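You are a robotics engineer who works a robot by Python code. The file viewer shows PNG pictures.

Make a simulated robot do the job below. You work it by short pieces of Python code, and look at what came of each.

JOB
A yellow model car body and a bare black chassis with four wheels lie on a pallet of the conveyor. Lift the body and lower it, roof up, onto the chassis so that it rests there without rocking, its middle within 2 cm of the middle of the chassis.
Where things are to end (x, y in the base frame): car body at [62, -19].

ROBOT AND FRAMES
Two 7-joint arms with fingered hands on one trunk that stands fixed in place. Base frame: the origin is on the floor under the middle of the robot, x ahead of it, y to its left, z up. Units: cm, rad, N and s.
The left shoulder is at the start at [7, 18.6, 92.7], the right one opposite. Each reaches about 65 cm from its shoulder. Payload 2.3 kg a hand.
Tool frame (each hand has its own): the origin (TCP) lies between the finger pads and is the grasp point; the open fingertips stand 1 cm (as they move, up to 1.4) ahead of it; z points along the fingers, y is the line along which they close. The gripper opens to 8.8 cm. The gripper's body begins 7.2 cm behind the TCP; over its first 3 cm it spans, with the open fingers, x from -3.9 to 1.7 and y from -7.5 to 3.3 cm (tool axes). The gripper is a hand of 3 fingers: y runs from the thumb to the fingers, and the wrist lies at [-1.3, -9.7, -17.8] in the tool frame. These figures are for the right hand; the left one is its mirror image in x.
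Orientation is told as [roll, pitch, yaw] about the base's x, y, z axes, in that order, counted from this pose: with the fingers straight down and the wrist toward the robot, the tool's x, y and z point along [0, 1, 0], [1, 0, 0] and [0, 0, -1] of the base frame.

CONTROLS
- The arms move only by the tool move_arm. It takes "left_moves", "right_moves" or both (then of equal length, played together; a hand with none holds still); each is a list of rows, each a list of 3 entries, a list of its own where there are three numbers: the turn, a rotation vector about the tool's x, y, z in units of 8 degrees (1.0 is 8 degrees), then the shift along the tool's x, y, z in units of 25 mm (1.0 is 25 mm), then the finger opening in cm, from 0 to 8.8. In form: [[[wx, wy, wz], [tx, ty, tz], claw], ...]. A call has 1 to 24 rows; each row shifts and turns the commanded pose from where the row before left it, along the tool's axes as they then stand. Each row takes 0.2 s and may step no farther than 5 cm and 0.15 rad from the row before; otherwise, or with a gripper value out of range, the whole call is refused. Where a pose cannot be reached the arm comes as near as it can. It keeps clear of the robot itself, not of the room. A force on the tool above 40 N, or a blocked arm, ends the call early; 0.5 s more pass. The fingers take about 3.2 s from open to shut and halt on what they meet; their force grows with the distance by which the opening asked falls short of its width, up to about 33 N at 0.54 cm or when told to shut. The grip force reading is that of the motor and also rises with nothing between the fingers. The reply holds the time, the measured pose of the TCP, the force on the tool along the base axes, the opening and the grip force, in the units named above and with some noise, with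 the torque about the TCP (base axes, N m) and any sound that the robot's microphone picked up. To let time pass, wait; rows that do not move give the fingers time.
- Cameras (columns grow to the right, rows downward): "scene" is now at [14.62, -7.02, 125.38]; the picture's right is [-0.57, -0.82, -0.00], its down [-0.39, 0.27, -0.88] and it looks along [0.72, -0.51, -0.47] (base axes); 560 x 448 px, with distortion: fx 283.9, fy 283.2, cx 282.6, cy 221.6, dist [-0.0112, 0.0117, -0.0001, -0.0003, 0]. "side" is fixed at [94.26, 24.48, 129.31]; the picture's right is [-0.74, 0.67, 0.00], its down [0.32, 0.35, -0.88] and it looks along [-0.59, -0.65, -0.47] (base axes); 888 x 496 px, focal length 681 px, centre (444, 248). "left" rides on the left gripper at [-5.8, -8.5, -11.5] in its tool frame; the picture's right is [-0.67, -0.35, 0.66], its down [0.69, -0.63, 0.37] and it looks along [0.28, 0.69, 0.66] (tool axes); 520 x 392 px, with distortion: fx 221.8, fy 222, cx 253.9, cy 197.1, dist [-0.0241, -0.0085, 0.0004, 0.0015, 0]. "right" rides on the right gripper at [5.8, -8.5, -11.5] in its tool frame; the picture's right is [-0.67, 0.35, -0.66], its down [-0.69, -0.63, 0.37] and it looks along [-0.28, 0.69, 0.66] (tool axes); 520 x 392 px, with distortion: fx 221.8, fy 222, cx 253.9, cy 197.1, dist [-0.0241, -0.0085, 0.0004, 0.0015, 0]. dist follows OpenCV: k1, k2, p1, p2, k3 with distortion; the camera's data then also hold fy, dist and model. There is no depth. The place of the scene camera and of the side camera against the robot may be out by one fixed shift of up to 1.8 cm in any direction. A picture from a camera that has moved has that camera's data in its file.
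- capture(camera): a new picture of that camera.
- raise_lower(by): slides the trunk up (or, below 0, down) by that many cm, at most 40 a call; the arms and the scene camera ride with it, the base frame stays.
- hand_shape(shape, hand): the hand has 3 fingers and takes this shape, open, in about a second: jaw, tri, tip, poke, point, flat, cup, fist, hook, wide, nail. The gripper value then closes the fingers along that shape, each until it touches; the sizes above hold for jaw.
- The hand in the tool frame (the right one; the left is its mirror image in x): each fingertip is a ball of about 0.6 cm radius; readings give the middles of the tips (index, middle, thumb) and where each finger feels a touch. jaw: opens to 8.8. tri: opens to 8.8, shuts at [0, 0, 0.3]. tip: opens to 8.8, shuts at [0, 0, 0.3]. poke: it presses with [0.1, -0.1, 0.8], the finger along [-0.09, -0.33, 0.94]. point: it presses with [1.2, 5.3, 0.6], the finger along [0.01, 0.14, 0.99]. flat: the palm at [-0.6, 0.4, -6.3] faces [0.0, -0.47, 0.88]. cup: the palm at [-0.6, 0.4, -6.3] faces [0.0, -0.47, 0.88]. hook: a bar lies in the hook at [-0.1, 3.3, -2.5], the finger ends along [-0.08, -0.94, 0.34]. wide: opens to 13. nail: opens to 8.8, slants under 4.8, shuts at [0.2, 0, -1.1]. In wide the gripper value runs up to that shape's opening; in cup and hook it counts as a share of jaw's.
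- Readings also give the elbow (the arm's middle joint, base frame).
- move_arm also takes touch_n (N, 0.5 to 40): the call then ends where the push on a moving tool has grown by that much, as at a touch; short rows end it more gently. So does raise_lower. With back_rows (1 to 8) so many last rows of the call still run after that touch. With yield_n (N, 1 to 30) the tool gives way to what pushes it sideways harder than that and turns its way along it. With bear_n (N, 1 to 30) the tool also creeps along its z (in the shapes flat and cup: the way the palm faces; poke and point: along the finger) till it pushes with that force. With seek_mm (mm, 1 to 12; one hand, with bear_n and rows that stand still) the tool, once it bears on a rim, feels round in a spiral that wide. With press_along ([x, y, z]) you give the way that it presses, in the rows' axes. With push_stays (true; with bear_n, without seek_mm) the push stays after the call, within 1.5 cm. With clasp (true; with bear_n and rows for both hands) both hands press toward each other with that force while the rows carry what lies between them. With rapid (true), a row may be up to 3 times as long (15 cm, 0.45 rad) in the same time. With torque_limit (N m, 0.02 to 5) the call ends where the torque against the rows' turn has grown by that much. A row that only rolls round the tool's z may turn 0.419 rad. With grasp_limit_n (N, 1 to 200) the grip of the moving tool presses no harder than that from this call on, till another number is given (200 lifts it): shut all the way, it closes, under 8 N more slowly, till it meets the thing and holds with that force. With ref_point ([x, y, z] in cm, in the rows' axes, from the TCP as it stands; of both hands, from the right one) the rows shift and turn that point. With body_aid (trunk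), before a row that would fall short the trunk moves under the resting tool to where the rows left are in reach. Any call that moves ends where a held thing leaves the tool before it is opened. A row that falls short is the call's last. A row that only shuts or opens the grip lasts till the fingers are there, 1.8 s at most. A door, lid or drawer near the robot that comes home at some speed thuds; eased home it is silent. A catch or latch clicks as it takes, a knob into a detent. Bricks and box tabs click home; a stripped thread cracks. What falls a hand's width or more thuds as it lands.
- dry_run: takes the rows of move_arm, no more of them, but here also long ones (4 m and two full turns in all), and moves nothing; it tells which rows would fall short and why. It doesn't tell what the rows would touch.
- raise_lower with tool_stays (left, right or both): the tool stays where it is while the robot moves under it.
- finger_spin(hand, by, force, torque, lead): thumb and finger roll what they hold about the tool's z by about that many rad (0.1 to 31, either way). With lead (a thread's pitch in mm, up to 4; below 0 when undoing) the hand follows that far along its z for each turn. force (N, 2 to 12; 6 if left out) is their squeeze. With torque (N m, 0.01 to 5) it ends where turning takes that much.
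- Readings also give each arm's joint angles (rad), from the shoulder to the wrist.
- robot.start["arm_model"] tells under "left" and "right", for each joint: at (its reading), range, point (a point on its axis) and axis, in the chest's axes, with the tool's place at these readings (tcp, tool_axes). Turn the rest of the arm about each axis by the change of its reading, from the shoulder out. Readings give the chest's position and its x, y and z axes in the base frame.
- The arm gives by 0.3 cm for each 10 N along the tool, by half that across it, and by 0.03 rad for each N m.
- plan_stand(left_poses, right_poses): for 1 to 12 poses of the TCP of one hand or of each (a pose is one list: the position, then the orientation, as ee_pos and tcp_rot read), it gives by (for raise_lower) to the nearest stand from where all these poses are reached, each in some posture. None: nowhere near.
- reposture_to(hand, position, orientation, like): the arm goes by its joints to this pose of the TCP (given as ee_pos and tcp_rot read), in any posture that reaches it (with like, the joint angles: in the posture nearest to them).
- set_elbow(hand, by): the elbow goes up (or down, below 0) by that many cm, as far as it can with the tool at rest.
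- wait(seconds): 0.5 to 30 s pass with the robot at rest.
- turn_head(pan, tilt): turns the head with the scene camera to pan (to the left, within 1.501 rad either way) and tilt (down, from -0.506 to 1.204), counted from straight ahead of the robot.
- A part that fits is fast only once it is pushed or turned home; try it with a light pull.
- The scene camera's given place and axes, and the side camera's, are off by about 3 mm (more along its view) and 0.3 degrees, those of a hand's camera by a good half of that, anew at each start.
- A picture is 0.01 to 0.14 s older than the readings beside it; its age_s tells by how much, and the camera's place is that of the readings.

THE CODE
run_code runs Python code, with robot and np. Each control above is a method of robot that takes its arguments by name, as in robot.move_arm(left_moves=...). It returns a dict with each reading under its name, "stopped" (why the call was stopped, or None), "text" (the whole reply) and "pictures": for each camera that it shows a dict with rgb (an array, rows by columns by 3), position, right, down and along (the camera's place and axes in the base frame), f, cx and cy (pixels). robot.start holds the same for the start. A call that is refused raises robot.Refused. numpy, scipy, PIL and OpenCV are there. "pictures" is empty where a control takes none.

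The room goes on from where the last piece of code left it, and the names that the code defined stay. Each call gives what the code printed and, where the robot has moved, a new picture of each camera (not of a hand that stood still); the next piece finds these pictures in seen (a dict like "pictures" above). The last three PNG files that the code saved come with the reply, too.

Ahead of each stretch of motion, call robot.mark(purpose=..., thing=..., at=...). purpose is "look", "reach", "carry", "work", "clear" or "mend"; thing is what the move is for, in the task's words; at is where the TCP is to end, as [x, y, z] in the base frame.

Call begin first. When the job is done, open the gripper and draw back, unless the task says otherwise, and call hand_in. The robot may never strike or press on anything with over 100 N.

Request:
begin()

```text
The code runs in /workdir/runs/start0.
time: 0.0
left_ee_pos: [42.22, -3.01, 105.48]
left_tcp_rot: [0.001, 0.002, 0.003]
left_ft_force: [-0.1, -0.1, -0.7]
left_ft_torque: [0.0, 0.01, 0.0]
left_finger_gap: 8.78
left_grip_force: 0.0
left_shape: jaw
left_fingertips: [[-0.43, 4.94, 0.14], [0.85, 5.09, 0.32], [0.06, -4.99, 0.15]]
left_joint angles: [2.482, -0.223, 1.478, 0.501, 1.827, 1.719, -2.405]
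left_elbow: [20.26, 11.35, 109.93]
right_ee_pos: [29.99, -34.41, 104.41]
right_tcp_rot: [0.0, 0.001, 0.002]
right_ft_force: [0.3, -0.2, 0.3]
right_ft_torque: [-0.04, -0.04, 0.0]
right_finger_gap: 8.77
right_grip_force: 0.0
right_shape: jaw
right_fingertips: [[0.53, 4.89, 0.16], [-0.98, 4.99, 0.37], [-0.04, -5.02, 0.09]]
right_joint angles: [2.777, -0.229, -1.522, 1.461, -2.1, 1.702, 1.881]
right_elbow: [15.24, -15.58, 113.93]
trunk travel left (down, up): [-48.5, 35.5]
chest position: [0.52, -0.6, 93.08]
chest axes: [[1.0, 0.0005, -0.0071], [-0.0005, 1.0, 0.0073], [0.0071, -0.0073, 0.9999]]
head pan, tilt: [-0.613, 0.483]
at 0 s; pictures: scene, right, left, side
```

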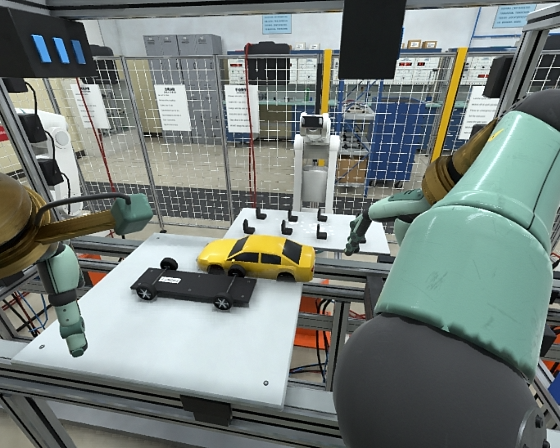

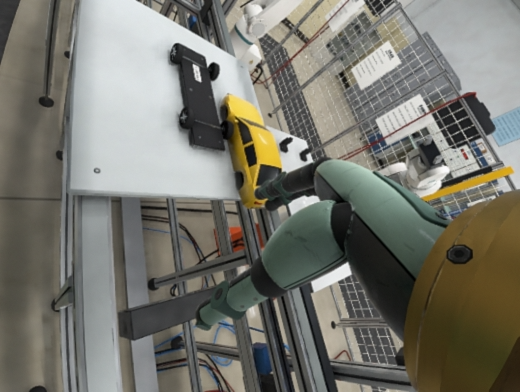

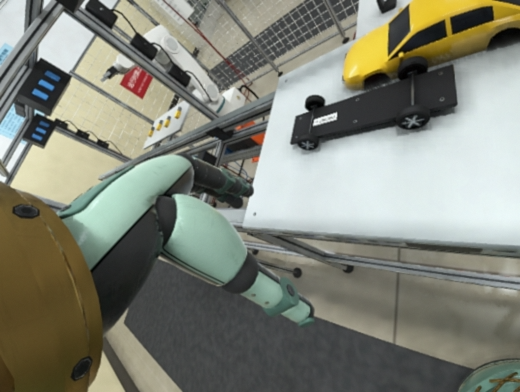

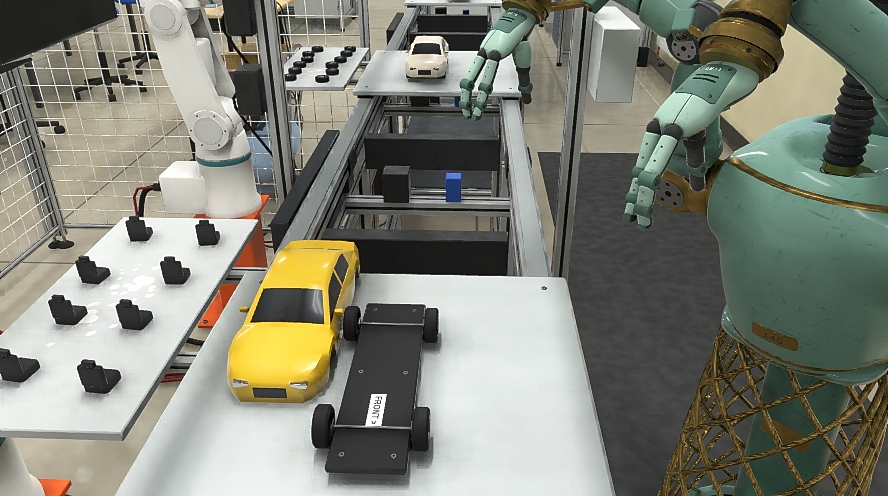

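```python
from PIL import Image
import cv2, os
S=robot.start
print(S.keys())
P0=S['pictures']
for k,p in P0.items():
    print(k,{a:(b if a!='rgb' else b.shape) for a,b in p.items()})
    Image.fromarray(p['rgb']).save(f's0_{k}.png')
print(S['arm_model'])
def crop(p,x0,y0,x1,y1,s,name,step=10):
    im=Image.fromarray(p['rgb'] if isinstance(p,dict) else p).crop((x0,y0,x1,y1)).resize(((x1-x0)*s,(y1-y0)*s),Image.BICUBIC)
    a=np.array(im).copy()
    for x in range((x0//step+1)*step,x1,step):
        X=int((x-x0+0.5)*s); cv2.line(a,(X,0),(X,8),(255,0,0),1)
        if x%(2*step)==0: cv2.putText(a,str(x),(X-12,22),0,0.4,(255,0,0),1)
    for y in range((y0//step+1)*step,y1,step):
        Y=int((y-y0+0.5)*s); cv2.line(a,(0,Y),(8,Y),(255,0,0),1)
        if y%(2*step)==0: cv2.putText(a,str(y),(10,Y+4),0,0.4,(255,0,0),1)
    Image.fromarray(a).save(name)
crop(P0['side'],210,225,460,490,4,'c_side.png')
crop(P0['scene'],115,215,330,325,6,'c_scene.png')
crop(P0['left'],280,0,520,165,5,'c_left.png')
```

```text
dict_keys(['stopped', 'text', 'time', 'left_ee_pos', 'left_tcp_rot', 'left_ft_force', 'left_ft_torque', 'left_finger_gap', 'left_grip_force', 'left_shape', 'left_fingertips', 'left_joint angles', 'left_elbow', 'right_ee_pos', 'right_tcp_rot', 'right_ft_force', 'right_ft_torque', 'right_finger_gap', 'right_grip_force', 'right_shape', 'right_fingertips', 'right_joint angles', 'right_elbow', 'trunk travel left (down, up)', 'chest position', 'chest axes', 'head pan, tilt', 'pictures', 'arm_model'])
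scene {'position': array([ 14.62,  -7.02, 125.38]), 'right': array([-0.5748, -0.8183, -0.0019]), 'down': array([-0.3863,  0.2733, -0.8809]), 'along': array([ 0.7214, -0.5056, -0.4732]), 'f': 283.9, 'cx': 282.6, 'cy': 221.6, 'fy': 283.2, 'dist': array([-0.0112,  0.0117, -0.0001, -0.0003,  0.    ]), 'model': 'radial', 'age_s': 0.041, 'rgb': (448, 560, 3)}
right {'position': array([ 21.53, -28.6 , 115.9 ]), 'right': array([ 0.3489, -0.6709,  0.6543]), 'down': array([-0.6275, -0.6859, -0.3686]), 'along': array([ 0.696 , -0.282 , -0.6604]), 'f': 221.8, 'cx': 253.9, 'cy': 197.1, 'fy': 222.0, 'dist': array([-0.0241, -0.0085,  0.0004,  0.0015,  0.    ]), 'model': 'radial', 'age_s': 0.044, 'rgb': (392, 520, 3)}
left {'position': array([ 33.77,  -8.83, 116.8 ]), 'right': array([-0.3477, -0.6695, -0.6564]), 'down': array([-0.6313,  0.6848, -0.3641]), 'along': array([ 0.6932,  0.2878, -0.6608]), 'f': 221.8, 'cx': 253.9, 'cy': 197.1, 'fy': 222.0, 'dist': array([-0.0241, -0.0085,  0.0004,  0.0015,  0.    ]), 'model': 'radial', 'age_s': 0.032, 'rgb': (392, 520, 3)}
side {'position': array([ 94.26,  24.48, 129.31]), 'right': array([-0.738 ,  0.6749,  0.    ]), 'down': array([ 0.3205,  0.3505, -0.88  ]), 'along': array([-0.5939, -0.6494, -0.475 ]), 'f': 681.4, 'cx': 444.0, 'cy': 248.0, 'age_s': 0.037, 'rgb': (496, 888, 3)}
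{'left': {'at': [2.48256, -0.22253, 1.47847, 0.50056, 1.82719, 1.7195, -2.40524], 'range': [[-1.15192, 2.96706], [-0.40143, 2.56563], [-2.56563, 2.56563], [0.03491, 2.51327], [-2.86234, 2.86234], [-2.00713, 2.00713], [-3.00197, 3.00197]], 'point': [[6.34, 13.89, -0.44], [6.34, 19.26, -0.48], [10.41, 17.79, 4.85], [19.74, 12.1, 16.78], [23.83, 9.4, 21.97], [30.88, -0.02, 30.21], [34.24, -0.07, 25.86]], 'axis': [[-0.0001, -1.0, 0.0073], [-0.7949, 0.0045, 0.6067], [-0.5918, 0.2152, -0.7769], [0.8039, 0.0857, -0.5886], [-0.4903, 0.6557, -0.5742], [0.5296, 0.7474, 0.4012], [-0.6119, 0.009, 0.7909]], 'slides': [False, False, False, False, False, False, False], 'tcp': [40.79, -1.5, 12.57], 'tool_axes': [[-0.0021, 0.9999, -0.013], [0.9999, 0.0023, 0.0127], [0.0127, -0.013, -0.9998]]}, 'right': {'at': [2.7763, -0.22829, -1.52263, 1.46102, -2.10015, 1.70135, 1.88181], 'range': [[-1.15192, 2.96706], [-0.40143, 2.56563], [-2.56563, 2.56563], [0.03491, 2.51327], [-2.86234, 2.86234], [-2.00713, 2.00713], [-3.00197, 3.00197]], 'point': [[6.34, -12.55, -0.25], [6.34, -17.92, -0.21], [8.69, -16.32, 6.04], [14.44, -14.83, 21.09], [16.28, -20.4, 25.15], [18.59, -33.91, 29.47], [21.96, -33.96, 25.12]], 'axis': [[-0.0001, -1.0, 0.0073], [0.9366, -0.0026, -0.3505], [0.3414, 0.233, 0.9106], [0.9316, 0.0442, -0.3607], [0.161, -0.9401, 0.3005], [0.7516, 0.3141, 0.58], [0.6132, -0.009, -0.7898]], 'slides': [False, False, False, False, False, False, False], 'tcp': [28.53, -32.84, 11.81], 'tool_axes': [[-0.0011, 0.9999, -0.0123], [0.9999, 0.0013, 0.0144], [0.0144, -0.0123, -0.9998]]}}
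at 0 s; pictures: c_side.png, c_scene.png, c_left.png
```

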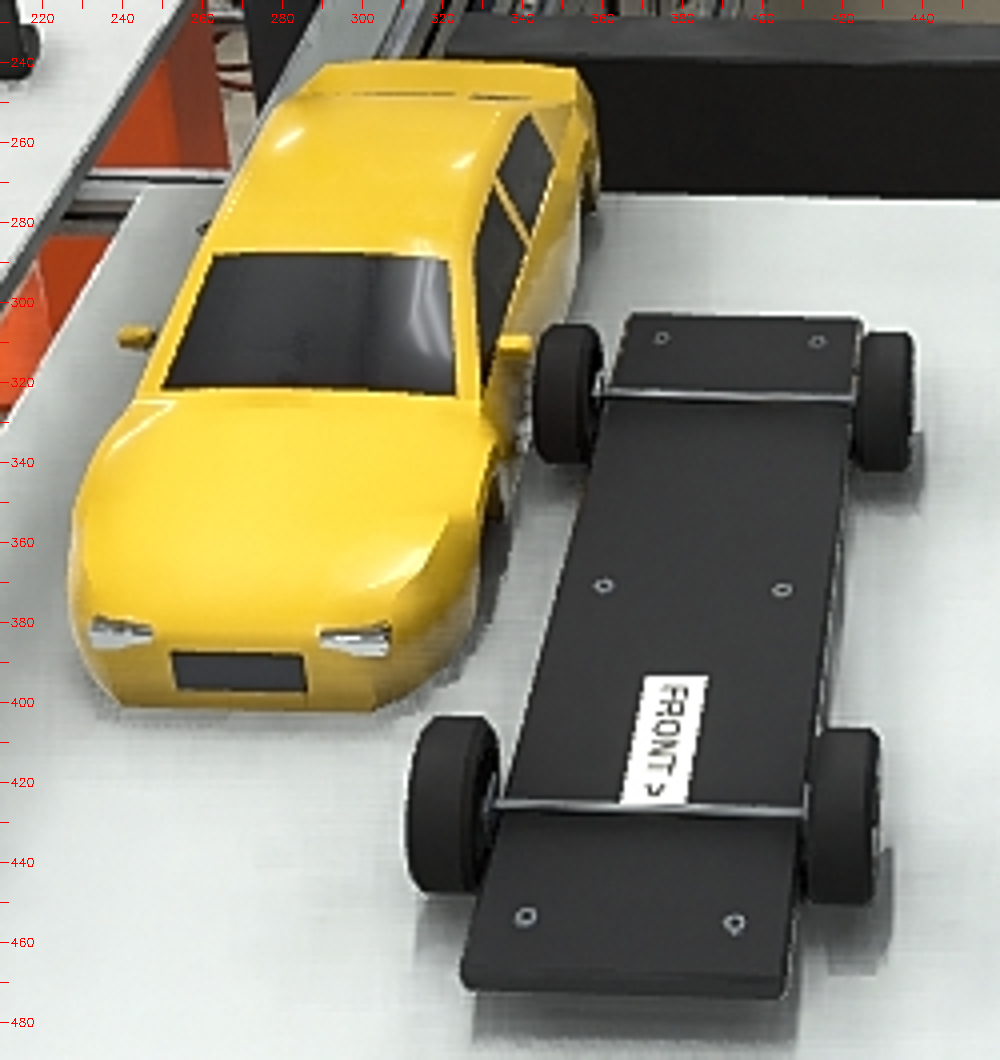

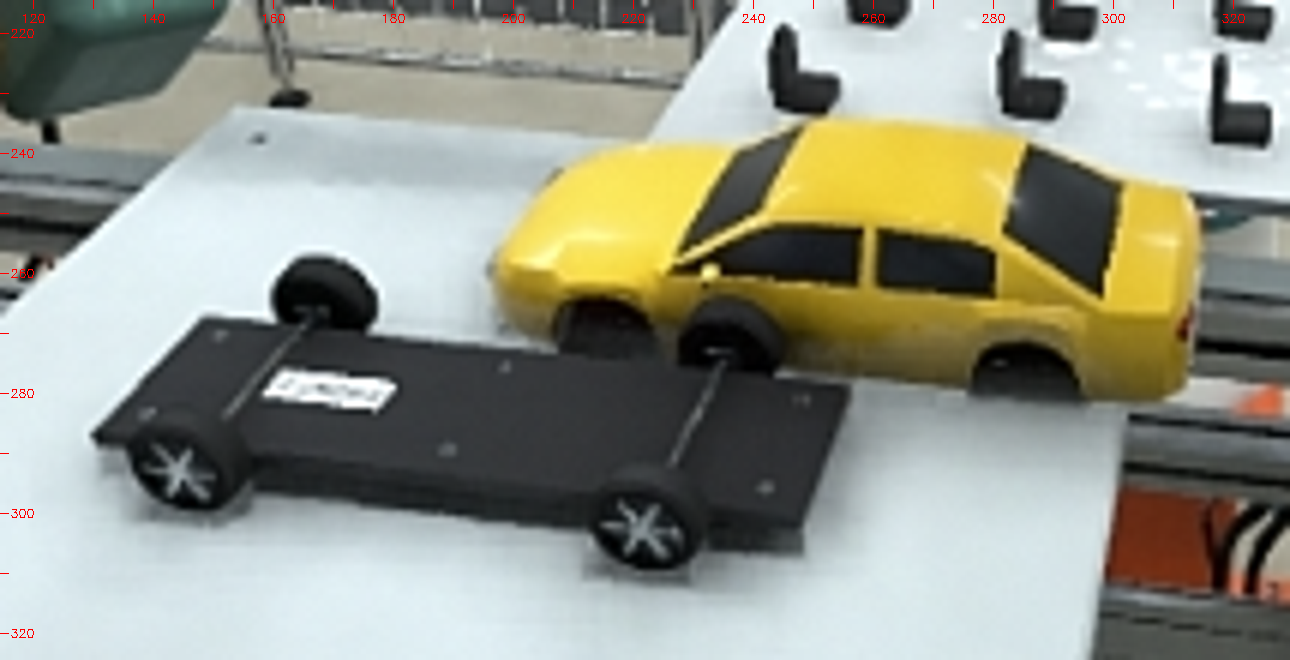

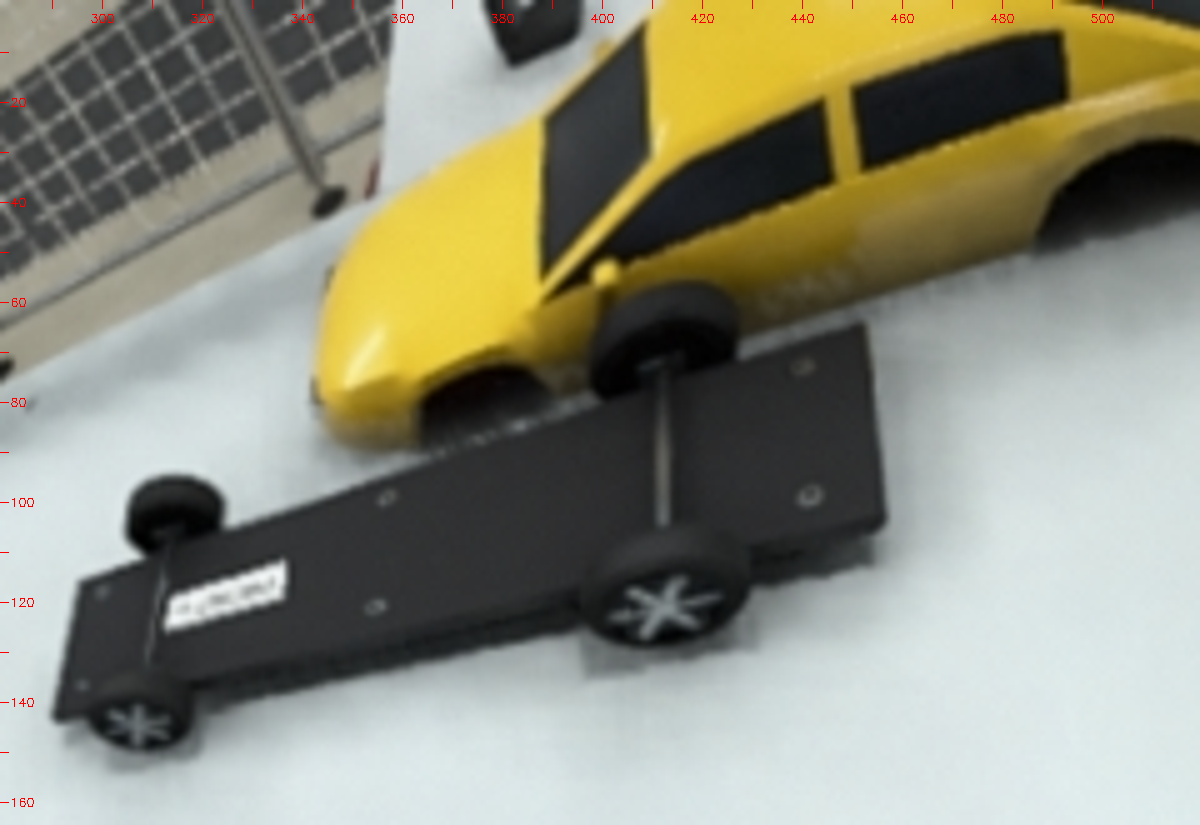

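```python
crop(P0['right'],155,30,305,220,6,'c_right.png')
def ray(p,uv):
    K=np.array([[p['f'],0,p['cx']],[0,p.get('fy',p['f']),p['cy']],[0,0,1.]])
    d=np.array(p.get('dist',np.zeros(5)),float)
    n=cv2.undistortPoints(np.array([[uv]],float),K,d)[0,0]
    v=n[0]*np.array(p['right'])+n[1]*np.array(p['down'])+np.array(p['along'])
    return np.array(p['position'],float),v/np.linalg.norm(v)
def proj(p,X):
    X=np.atleast_2d(np.array(X,float))-np.array(p['position'])
    R=np.array([p['right'],p['down'],p['along']])
    K=np.array([[p['f'],0,p['cx']],[0,p.get('fy',p['f']),p['cy']],[0,0,1.]])
    d=np.array(p.get('dist',np.zeros(5)),float)
    return cv2.projectPoints((X@R.T).reshape(-1,1,3),np.zeros(3),np.zeros(3),K,d)[0].reshape(-1,2)
def tri(obs):
    A=np.zeros((3,3));b=np.zeros(3)
    for p,uv in obs:
        o,v=ray(p,uv);M=np.eye(3)-np.outer(v,v);A+=M;b+=M@o
    X=np.linalg.solve(A,b)
    return X,[np.round(proj(p,X)[0]-uv,1).tolist() for p,uv in obs]
def onz(p,uv,z):
    o,v=ray(p,uv);return o+v*(z-o[2])/v[2]
def cs(x,y): return (210+x/4-0.5,225+y/4-0.5)
def cc(x,y): return (115+x/6-0.5,215+y/6-0.5)
def cl(x,y): return (280+x/5-0.5,0+y/5-0.5)
def cr(x,y): return (155+x/6-0.5,30+y/6-0.5)
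pts={
'screw RL':dict(side=cs(817,342),scene=cc(766,487),left=cl(811,495)),
'screw RR':dict(side=cs(661,338),scene=cc(802,399),left=cl(803,367)),
'screw ML':dict(side=cs(782,590),scene=cc(448,450),left=cl(376,606)),
'screw MR':dict(side=cs(603,585),scene=cc(505,367),left=cl(387,497)),
'screw FL':dict(side=cs(734,923),scene=cc(148,413),left=cl(82,685)),
'screw FR':dict(side=cs(526,916),scene=cc(219,335),left=cl(101,592)),
'ws top L':dict(side=cs(452,260),scene=cc(757,214),left=cl(649,155)),
'ws top R':dict(side=cs(213,254),scene=cc(805,126),left=cl(645,24)),
'ws bot L':dict(side=cs(456,394),scene=cc(680,252),left=cl(543,284)),
'ws bot R':dict(side=cs(162,388),scene=cc(735,152),left=cl(544,120)),
'mirror L':dict(side=cs(518,346),scene=cc(710,272),left=cl(606,272)),
}
for k,o in pts.items():
    X,e=tri([(P0[c],uv) for c,uv in o.items()]);print(k,X.round(2),e)
```

```text
screw RL [ 53.21 -25.28  86.65] [[1.2, -0.5], [3.7, -1.4], [-6.3, 4.0]]
screw RR [ 56.35 -28.38  86.68] [[1.2, -0.6], [3.6, -1.4], [-6.2, 4.4]]
screw ML [ 61.05 -17.41  86.61] [[0.9, 0.2], [3.5, -1.6], [-3.4, 3.1]]
screw MR [ 64.19 -20.55  86.62] [[0.8, 0.0], [3.2, -1.6], [-3.2, 3.4]]
screw FL [68.91 -9.48 86.63] [[1.0, 0.9], [3.0, -1.6], [-1.7, 2.1]]
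screw FR [ 72.03 -12.58  86.65] [[1.1, 0.8], [3.0, -1.7], [-1.9, 2.4]]
ws top L [ 61.93 -29.92  90.93] [[1.1, -0.8], [3.5, -2.0], [-5.4, 6.4]]
ws top R [ 66.46 -34.42  90.83] [[1.8, 0.2], [3.2, -1.7], [-5.0, 5.0]]
ws bot L [ 63.82 -27.36  88.83] [[0.3, -1.1], [2.7, -0.6], [-4.2, 3.6]]
ws bot R [ 69.32 -32.59  88.8 ] [[1.3, -0.2], [3.0, -1.6], [-4.2, 4.7]]
mirror L [ 61.64 -27.65  89.25] [[0.2, -1.5], [3.2, -1.3], [-5.0, 5.3]]
at 0 s; pictures: c_right.png
```

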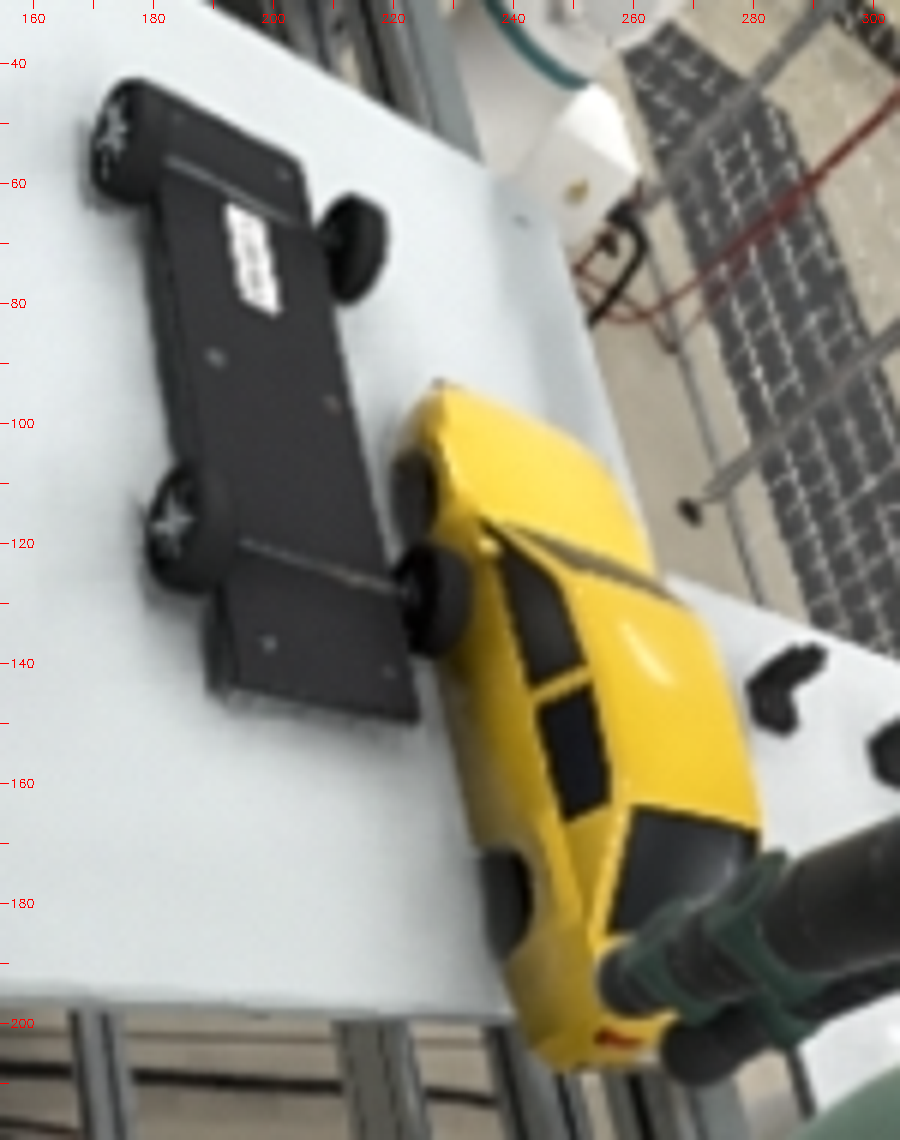

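```python
crop(P0['side'],440,60,560,140,8,'a.png')
crop(P0['side'],600,150,720,250,8,'b.png')
im1=Image.fromarray(P0['scene']['rgb'])
crop(P0['scene'],330,220,390,270,10,'t1.png');crop(P0['scene'],45,320,105,370,10,'t2.png')
Image.fromarray(np.hstack([np.array(Image.open('t1.png')),np.array(Image.open('t2.png'))])).save('c.png')
os.remove('t1.png');os.remove('t2.png')
from scipy.spatial.transform import Rotation as Rot
R0=np.array([[0,1,0],[1,0,0],[0,0,-1.]]).T
def Rof(rpy): return Rot.from_euler('xyz',rpy).as_matrix()@R0
def rpyof(R): return Rot.from_matrix(R@R0.T).as_euler('xyz')
for h in ['left','right']:
    T=np.array(S[h+'_ee_pos'])+np.array(S[h+'_fingertips'])@Rof(S[h+'_tcp_rot']).T
    print(h,T.round(2))
    for c in ['side','scene',h]: print(c,proj(P0[c],T).round(1).tolist())
```

```text
left [[ 47.16  -3.43 105.33]
 [ 47.31  -2.14 105.15]
 [ 37.23  -2.96 105.34]]
side [[632.8, 203.3], [644.7, 210.5], [698.6, 174.5]]
scene [[86.0, 276.7], [72.6, 281.7], [88.3, 340.9]]
left [[244.9, 190.2], [236.0, 200.3], [299.2, 310.6]]
right [[ 34.88 -33.87 104.25]
 [ 34.98 -35.38 104.04]
 [ 24.97 -34.46 104.33]]
side [[479.6, 108.4], [470.5, 107.6], [528.8, 92.2]]
scene [[359.6, 247.2], [366.3, 244.6], [432.2, 285.2]]
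right [[260.7, 191.5], [271.1, 203.9], [208.1, 312.5]]
at 0 s; pictures: a.png, b.png, c.png
```

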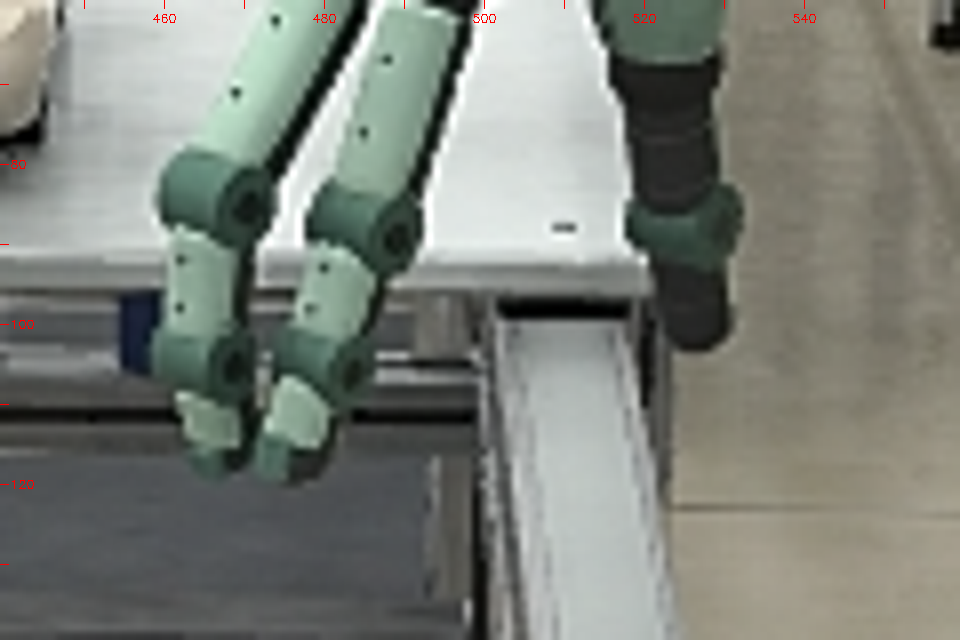

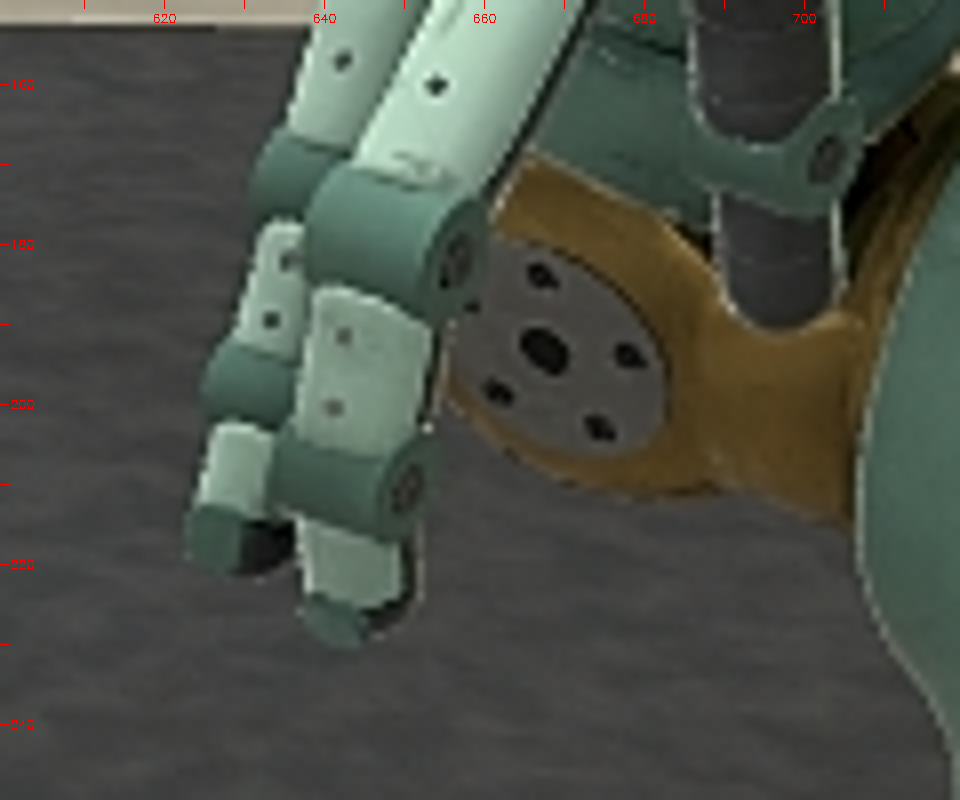

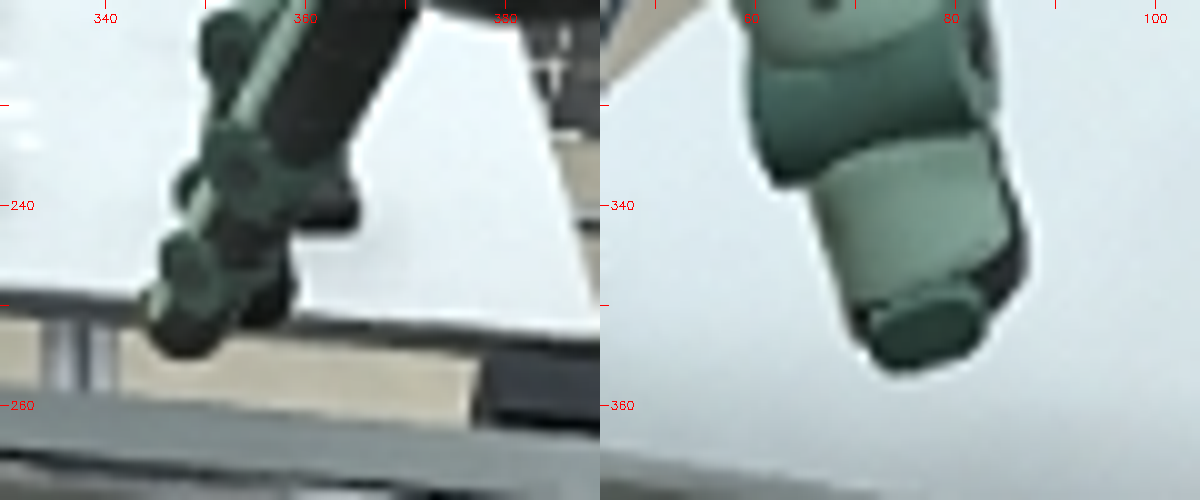

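```python
from scipy.optimize import least_squares
pts['screw RL']['right']=cr(269,643);pts['screw RR']['right']=cr(390,670);pts['screw ML']['right']=cr(216,357);pts['screw MR']['right']=cr(332,403)
pts['screw FL']['right']=cr(178,118);pts['screw FR']['right']=cr(284,174)
pts['mirror L']['right']=cr(488,546)
pts['hub RL']=dict(scene=cc(645,530),left=cl(665,607),right=cr(172,520))
pts['hub FL']=dict(scene=cc(180,473),left=cl(139,722),right=cr(114,138))
pts['rw top L']=dict(scene=cc(1003,232),right=cr(633,805))
pts['rw top R']=dict(scene=cc(1029,143),right=cr(756,830))
pts['rw bot L']=dict(scene=cc(1102,298),right=cr(607,934))
pts['sw2 top front']=dict(scene=cc(876,229),left=cl(852,88),right=cr(591,686),side=cs(498,173))
pts['sw2 bot front']=dict(scene=cc(876,286),left=cl(863,172),right=cr(538,708),side=cs(530,240))
pts['sw2 top rear']=dict(scene=cc(996,252),left=cl(1062,30),right=cr(610,800),side=cs(528,113))
pts['sw2 bot rear']=dict(scene=cc(994,298),left=cl(1068,99),right=cr(566,823),side=cs(555,166))
pts['sw1 top rear']=dict(scene=cc(864,227),left=cl(825,98),right=cr(586,665),side=cs(495,184))
pts['sw1 bot rear']=dict(scene=cc(860,285),left=cl(835,181),right=cr(533,686),side=cs(527,252))
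known={}
for h in ['left','right']:
    T=np.array(S[h+'_ee_pos'])+np.array(S[h+'_fingertips'])@Rof(S[h+'_tcp_rot']).T
    for i in range(3): known[h,i]=T[i]
kobs=[('side',('right',0),(476.3,115)),('side',('right',1),(466.5,114.3)),('side',('right',2),(525.5,98.2)),
('side',('left',0),(630,213.5)),('side',('left',1),(643.7,222)),('side',('left',2),(696.5,183)),
('scene',('right',0),(348,250.8)),('scene',('right',1),(355,248)),('scene',('left',2),(78.3,346.5))]
cams=['side','scene','left','right']
def adj(p,d,w):
    q=dict(p);R=Rot.from_rotvec(w).as_matrix()
    q['position']=np.array(p['position'])+d
    for a in ['right','down','along']: q[a]=R@np.array(p[a])
    return q
names=list(pts)
X0=np.array([tri([(P0[c],uv) for c,uv in pts[k].items()])[0] for k in names])
def unpack(x):
    sh=x[:3];C={}
    for i,c in enumerate(cams):
        d=x[3+6*i:6+6*i];w=x[6+6*i:9+6*i]
        C[c]=adj(P0[c],d+(sh if i<2 else 0),w)
    return C,x[27:].reshape(-1,3)
def res(x):
    C,X=unpack(x);r=[x[:3]/1.5]
    for i in range(4):
        s=1 if i<2 else 0.6
        r+= [x[3+6*i:6+6*i]/(0.25*s),x[6+6*i:9+6*i]/(0.004*s)]
    for k,Xk in zip(names,X):
        for c,uv in pts[k].items(): r.append((proj(C[c],Xk)[0]-uv)/0.5)
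    for c,k,uv in kobs: r.append((proj(C[c],known[k])[0]-uv)/1.0)
    return np.concatenate(r)
sol=least_squares(res,np.r_[np.zeros(27),X0.ravel()],loss='soft_l1')
C0,X=unpack(sol.x);print(sol.x[:3].round(2));print(sol.x[3:27].reshape(4,6).round(4))
L=dict(zip(names,X))
for k in names: print(k,L[k].round(2),[np.round(proj(C0[c],L[k])[0]-uv,1).tolist() for c,uv in pts[k].items()])
for c,k,uv in kobs: print(c,k,(proj(C0[c],known[k])[0]-uv).round(1))
```

```text
[-0.84 -0.66  0.61]
[[-1.030e-02  8.220e-02 -1.355e-01 -6.000e-04  5.000e-04 -2.500e-03]
 [-1.010e-02 -1.024e-01  1.603e-01  1.000e-04 -1.200e-03 -7.300e-03]
 [-5.450e-02  3.490e-02 -6.170e-02 -0.000e+00 -1.000e-04 -6.000e-04]
 [-8.420e-02  5.020e-02  2.490e-02  1.200e-03 -4.000e-04  4.000e-04]]
screw RL [ 52.5  -25.63  87.3 ] [[0.0, 0.1], [0.2, -0.0], [0.0, -0.1], [-0.1, -0.1]]
screw RR [ 55.61 -28.72  87.33] [[0.1, 0.0], [0.1, -0.0], [-0.3, -0.1], [-0.0, 0.3]]
screw ML [ 60.25 -17.82  87.31] [[0.1, 0.0], [0.1, -0.1], [-0.0, 0.1], [0.2, -0.0]]
screw MR [ 63.38 -20.95  87.32] [[0.1, 0.0], [-0.1, -0.1], [0.0, 0.0], [0.2, 0.1]]
screw FL [ 68.06 -10.01  87.32] [[-0.1, 0.0], [-0.0, 0.1], [0.2, -0.3], [-0.3, -0.2]]
screw FR [ 71.16 -13.11  87.33] [[0.1, 0.1], [0.2, 0.0], [0.1, -0.2], [0.1, -0.2]]
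ws top L [ 61.15 -30.31  91.53] [[-0.1, -0.2], [0.3, -0.5], [-0.0, 0.8]]
ws top R [ 65.68 -34.82  91.44] [[0.3, 0.8], [0.1, -0.3], [-0.1, -0.9]]
ws bot L [ 62.99 -27.67  89.41] [[-0.1, -0.0], [-0.7, 1.2], [0.1, -0.3]]
ws bot R [ 68.5  -32.99  89.43] [[0.2, 0.3], [0.0, -0.2], [-0.0, -0.4]]
mirror L [ 60.83 -28.01  89.85] [[-0.5, -0.7], [-0.1, 0.4], [0.0, 0.8], [-0.1, -0.1]]
hub RL [ 52.68 -21.39  87.72] [[-0.4, -0.2], [0.1, 0.1], [-0.0, 0.2]]
hub FL [ 64.05 -10.26  87.51] [[0.2, -0.1], [-0.1, 0.5], [0.2, -0.1]]
rw top L [ 54.85 -36.73  91.48] [[0.0, 0.2], [0.2, -0.1]]
rw top R [ 59.13 -40.99  91.52] [[0.0, 0.3], [0.2, -0.1]]
rw bot L [ 51.86 -38.9   89.54] [[-0.0, -0.1], [-0.1, 0.1]]
sw2 top front [ 57.64 -33.25  91.51] [[0.4, -0.0], [0.1, -0.2], [0.0, -1.1], [0.1, 0.4]]
sw2 bot front [ 57.16 -32.73  89.46] [[-0.1, 0.2], [-0.0, 0.1], [-0.6, 0.0], [-0.4, -0.5]]
sw2 top rear [ 54.55 -36.19  91.11] [[-0.1, -0.2], [-0.2, -0.2], [0.2, 0.4], [0.4, 0.3]]
sw2 bot rear [ 54.14 -35.76  89.49] [[-0.2, -0.0], [0.1, 0.4], [-0.3, 0.1], [-0.5, -0.9]]
sw1 top rear [ 58.04 -32.83  91.52] [[-0.2, 0.1], [0.2, -0.1], [0.2, -0.1], [0.0, 0.1]]
sw1 bot rear [ 57.57 -32.27  89.51] [[-0.2, -0.0], [-0.2, 0.3], [-0.4, 0.8], [-0.3, -1.0]]
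side ('right', 0) [-0.   0.1]
side ('right', 1) [ 0.6 -0.1]
side ('right', 2) [0.4 0.1]
side ('left', 0) [0.4 0.3]
side ('left', 1) [-1.3 -0.7]
side ('left', 2) [0.3 0.8]
scene ('right', 0) [0.6 0. ]
scene ('right', 1) [0.4 0.2]
scene ('left', 2) [-0.3 -0.3]
at 0 s; pictures: none, as the robot has not moved
```

```python
sc=np.array([L[k] for k in names if k.startswith('screw')]);cen=sc.mean(0)
d=(L['screw FL']+L['screw FR']-L['screw RL']-L['screw RR']);th=np.arctan2(d[1],d[0]);print(cen,np.degrees(th))
U=np.array([np.cos(th),np.sin(th),0]);V=np.array([-np.sin(th),np.cos(th),0]);Z=np.array([0,0,1.])
O=np.array([cen[0],cen[1],0])
def toc(X): X=np.array(X)-O;return np.array([X@U,X@V,X@Z]).T
def frc(q): q=np.array(q,float);return O+q@np.array([U,V,Z])
for k in names: print(k,toc(L[k]).round(2))
def avg(cam,n=6):
    ps=[robot.capture(camera=cam) for _ in range(n)]
    ps=[p['pictures'][cam] for p in ps]
    q=dict(ps[-1]);q['rgb']=np.mean([p['rgb'] for p in ps],0).round().astype(np.uint8);return q
A0={c:avg(c,4) for c in cams}
for c in cams: print(c,A0[c]['position'],A0[c]['along'])
crop(A0['side'],220,230,370,410,7,'a.png')
crop(A0['scene'],190,225,320,290,10,'b.png')
crop(A0['left'],335,0,520,100,7,'c.png')
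```

```text
[ 61.82685353 -19.3749818   87.31712825] 45.11521736468732
screw RL [-11.02   2.19  87.3 ]
screw RR [-11.01  -2.19  87.33]
screw ML [-1.000e-02  2.210e+00  8.731e+01]
screw MR [-2.000e-02 -2.210e+00  8.732e+01]
screw FL [11.03  2.19 87.32]
screw FR [11.03 -2.19 87.33]
ws top L [-8.22 -7.24 91.53]
ws top R [ -8.23 -13.63  91.44]
ws bot L [-5.06 -6.68 89.41]
ws bot R [ -4.94 -14.33  89.43]
mirror L [-6.82 -5.39 89.85]
hub RL [-7.88  5.06 87.72]
hub FL [ 8.02  4.86 87.51]
rw top L [-17.22  -7.31  91.48]
rw top R [-17.22 -13.34  91.52]
rw bot L [-20.87  -6.71  89.54]
sw2 top front [-12.78  -6.82  91.51]
sw2 bot front [-12.76  -6.12  89.46]
sw2 top rear [-17.05  -6.71  91.11]
sw2 bot rear [-17.04  -6.12  89.49]
sw1 top rear [-12.21  -6.81  91.52]
sw1 bot rear [-12.14  -6.08  89.51]
side [ 94.26  24.48 129.31] [-0.5939 -0.6494 -0.475 ]
scene [ 14.62  -7.02 125.38] [ 0.7214 -0.5056 -0.4732]
left [ 33.77  -8.83 116.8 ] [ 0.6932  0.2878 -0.6608]
right [ 21.53 -28.6  115.9 ] [ 0.696  -0.282  -0.6604]
at 0 s; pictures: a.png, b.png, c.png
```

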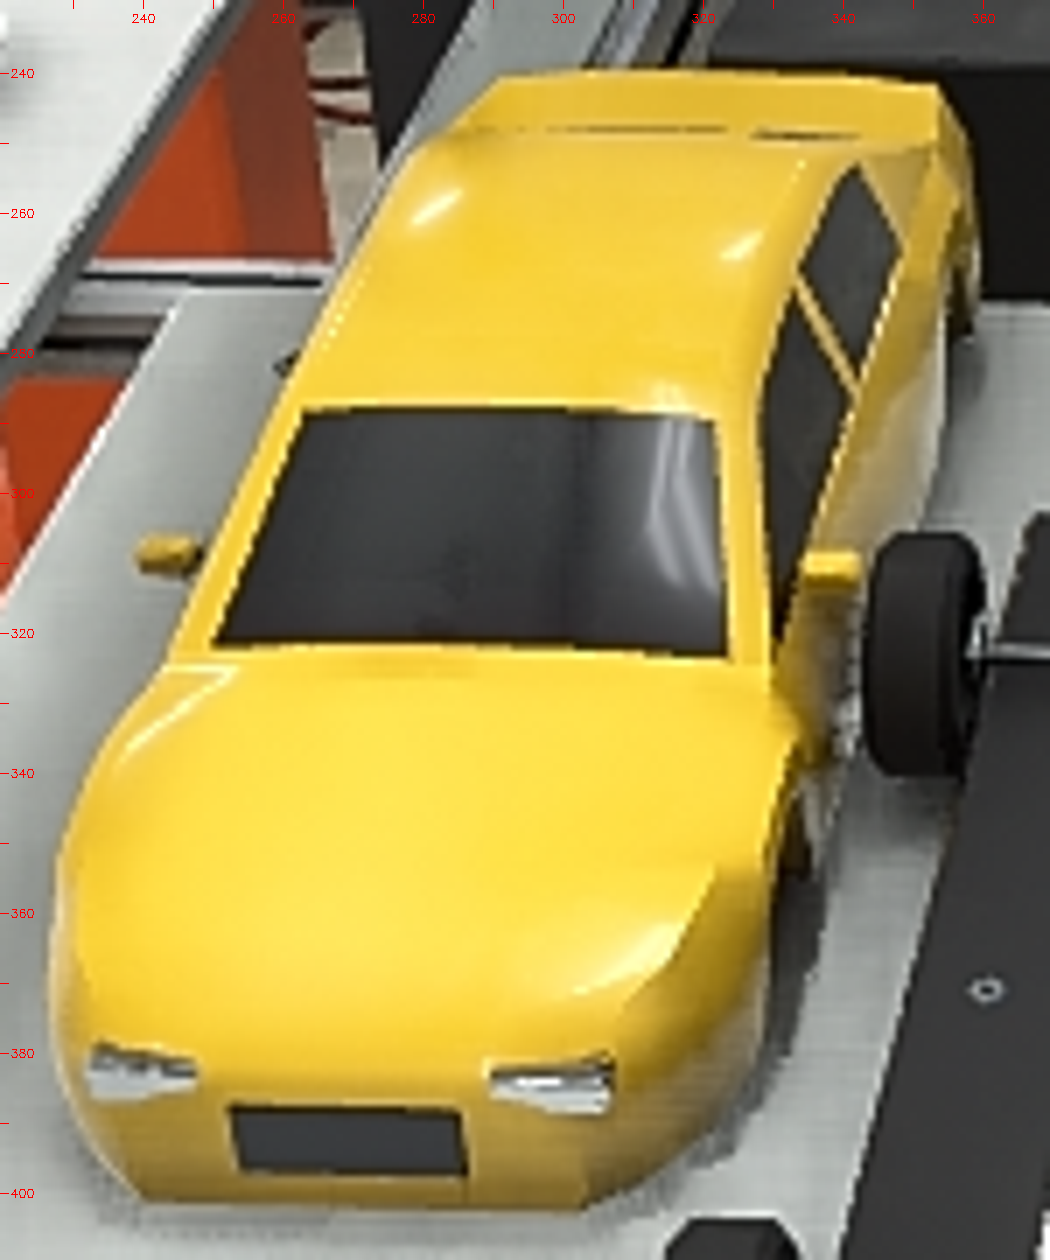

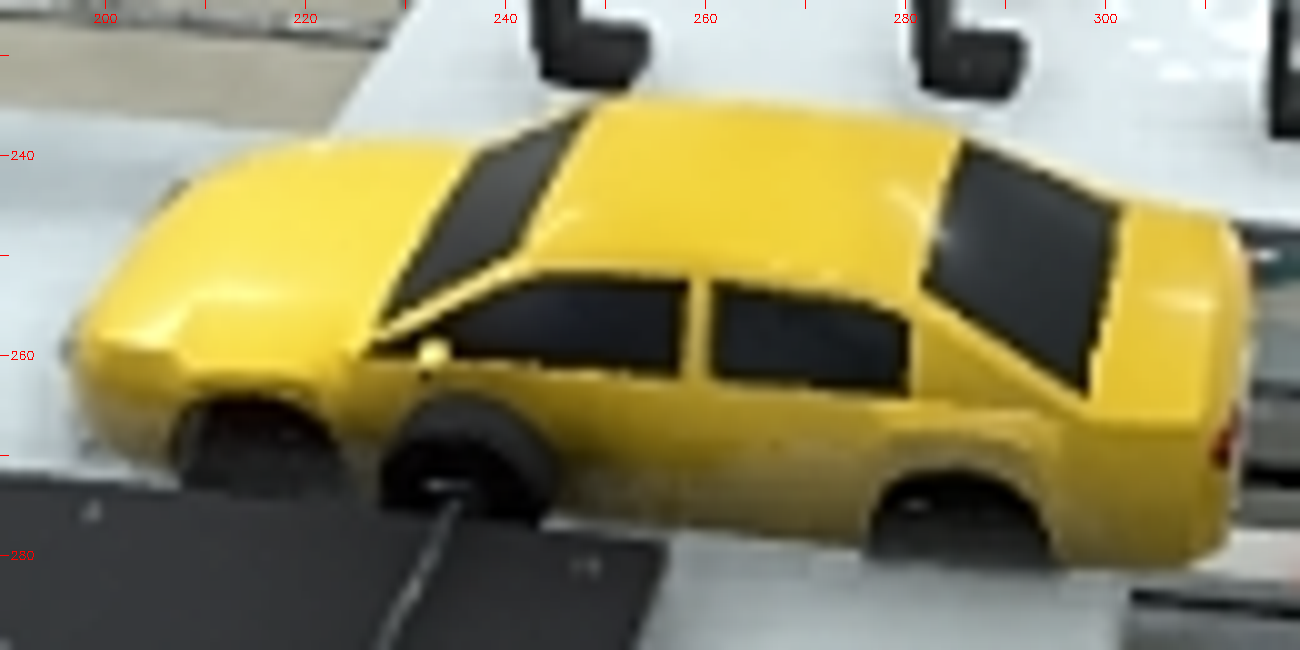

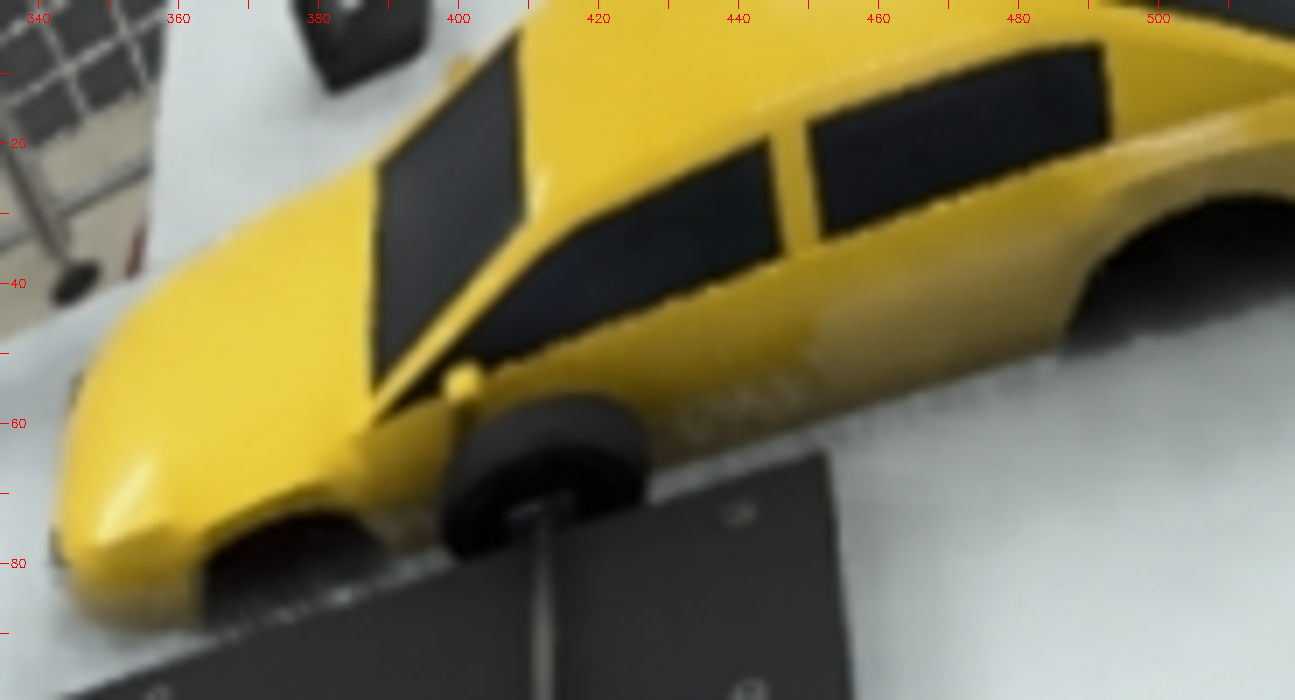

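```python
print('pallet screw',tri([(C0['side'],(544,288)),(C0['scene'],(266,383)),(C0['right'],(96.5,170.5))]))
print('pallet screw2',tri([(C0['scene'],(42,346.5)),(C0['left'],(255,213.5))]))
print('pallet screw3',tri([(C0['scene'],cc(259,138)),(C0['right'],cr(521,220))]))
def s7(x,y): return (220+x/7-.5,230+y/7-.5)
def c10(x,y): return (190+x/10-.5,225+y/10-.5)
def l7(x,y): return (335+x/7-.5,y/7-.5)
def onv(p,uv,v):
    o,d=ray(p,uv);t=(v-(o-O)@V)/(d@V);return toc(o+t*d)
X,e=tri([(C0['scene'],c10(866,556)),(C0['left'],l7(1062,355)),(C0['right'],cr(474,846))]);print('rear arch front bot',toc(X).round(2),e)
X,e=tri([(C0['scene'],c10(1060,570)),(C0['right'],cr(500,960))]);print('rear arch rear bot',toc(X).round(2),e)
X,e=tri([(C0['scene'],c10(178,480)),(C0['left'],l7(205,632))]);print('front arch front bot',toc(X).round(2),e)
for z in [85.3,85.5,85.7]:
    print('z',z)
    for n,c,uv in [('noseR','side',s7(143,1201)),('noseL','side',s7(587,1212)),('ra f','scene',c10(866,556)),('ra f','left',l7(1062,355)),('ra f','side',s7(940,470)),('ra r','scene',c10(1060,570)),('fa f','left',l7(205,632)),('sill','left',l7(660,472)),('tail','scene',c10(1190,570)),('tail2','scene',c10(1232,540))]:
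        print('  ',n,c,toc(onz(C0[c],uv,z)).round(2))
for n,c,uv in [('ra top','scene',c10(955,470)),('fa top','scene',c10(250,396)),('fa f','scene',c10(171,450)),('fa r','scene',c10(345,460)),('fa r','left',l7(392,560)),('fa top','left',l7(300,512))]:
    print(n,onv(C0[c],uv,-5.6).round(2))
for n,uv in [('mirR',s7(165,554)),('mirL',s7(832,568)),('mirRout',s7(136,554)),('mirLout',s7(860,568))]: print(n,toc(onz(C0['side'],uv,89.85)).round(2))
for n,uv in [('RR',cs(632,313)),('RL',cs(862,318)),('FR',cs(462,966)),('FL',cs(785,975))]: print(n,toc(onz(C0['side'],uv,87.3)).round(2))
for n,uv in [('RRo',cs(533,392)),('RRi',cs(597,392)),('RLi',cs(857,400)),('RLo',cs(914,400)),('FRo',cs(407,803)),('FRi',cs(490,803)),('FLi',cs(808,812)),('FLo',cs(880,812))]: print(n,toc(onz(C0['side'],uv,87.5)).round(2))
```

```text
pallet screw (array([ 35.92182662, -20.47689967,  85.62449565]), [[-0.2, 0.1], [0.1, -0.1], [-0.4, -0.1]])
pallet screw2 (array([62.87060195,  6.36745944, 85.58348132]), [[0.5, 0.1], [-0.3, 0.0]])
pallet screw3 (array([ 86.63356662, -18.21214874,  86.28624255]), [[-0.0, 0.1], [0.1, -0.0]])
rear arch front bot [-16.2   -5.35  85.79] [[-0.4, -0.5], [0.3, -0.3], [-0.5, 0.5]]
rear arch rear bot [-20.56  -4.92  86.33] [[-0.1, -0.4], [-0.4, 0.3]]
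front arch front bot [-0.29 -5.69 85.45] [[-0.0, 0.0], [0.0, -0.0]]
z 85.3
   noseR side [  2.56 -13.7   85.3 ]
   noseL side [ 2.54 -7.49 85.3 ]
   ra f scene [-16.2   -5.78  85.3 ]
   ra f left [-16.22  -5.82  85.3 ]
   ra f side [-16.67  -5.6   85.3 ]
   ra r scene [-20.47  -5.99  85.3 ]
   fa f left [-0.23 -5.84 85.3 ]
   sill left [-9.65 -6.07 85.3 ]
   tail scene [-23.28  -6.45  85.3 ]
   tail2 scene [-24.11  -7.61  85.3 ]
z 85.5
   noseR side [  2.79 -13.6   85.5 ]
   noseL side [ 2.77 -7.42 85.5 ]
   ra f scene [-16.25  -5.54  85.5 ]
   ra f left [-16.2   -5.61  85.5 ]
   ra f side [-16.35  -5.54  85.5 ]
   ra r scene [-20.5   -5.76  85.5 ]
   fa f left [-0.31 -5.63 85.5 ]
   sill left [-9.66 -5.85 85.5 ]
   tail scene [-23.29  -6.21  85.5 ]
   tail2 scene [-24.12  -7.36  85.5 ]
z 85.7
   noseR side [  3.01 -13.5   85.7 ]
   noseL side [ 2.99 -7.35 85.7 ]
   ra f scene [-16.3   -5.31  85.7 ]
   ra f left [-16.18  -5.4   85.7 ]
   ra f side [-16.04  -5.48  85.7 ]
   ra r scene [-20.52  -5.52  85.7 ]
   fa f left [-0.38 -5.42 85.7 ]
   sill left [-9.68 -5.64 85.7 ]
   tail scene [-23.3   -5.97  85.7 ]
   tail2 scene [-24.13  -7.12  85.7 ]
ra top [-18.21  -5.6   88.07]
fa top [-2.38 -5.6  88.14]
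fa f [-0.29 -5.6  86.38]
fa r [-4.42 -5.6  86.61]
fa r [-4.56 -5.6  85.78]
fa top [-3.2  -5.6  88.05]
mirR [ -6.72 -15.56  89.85]
mirL [-6.74 -5.39 89.85]
mirRout [ -6.7  -16.    89.85]
mirLout [-6.76 -4.97 89.85]
RR [-12.31  -3.21  87.3 ]
RL [-12.31   3.38  87.3 ]
FR [12.42 -3.29 87.3 ]
FL [12.4   3.39 87.3 ]
RRo [-7.97 -5.3  87.5 ]
RRi [-8.04 -3.56 87.5 ]
RLi [-7.94  3.53 87.5 ]
RLo [-8.    5.07 87.5 ]
FRo [ 7.94 -5.37 87.5 ]
FRi [ 7.87 -3.54 87.5 ]
FLi [ 7.87  3.5  87.5 ]
FLo [ 7.8   5.08 87.5 ]
at 0 s; pictures: none, as the robot has not moved
```

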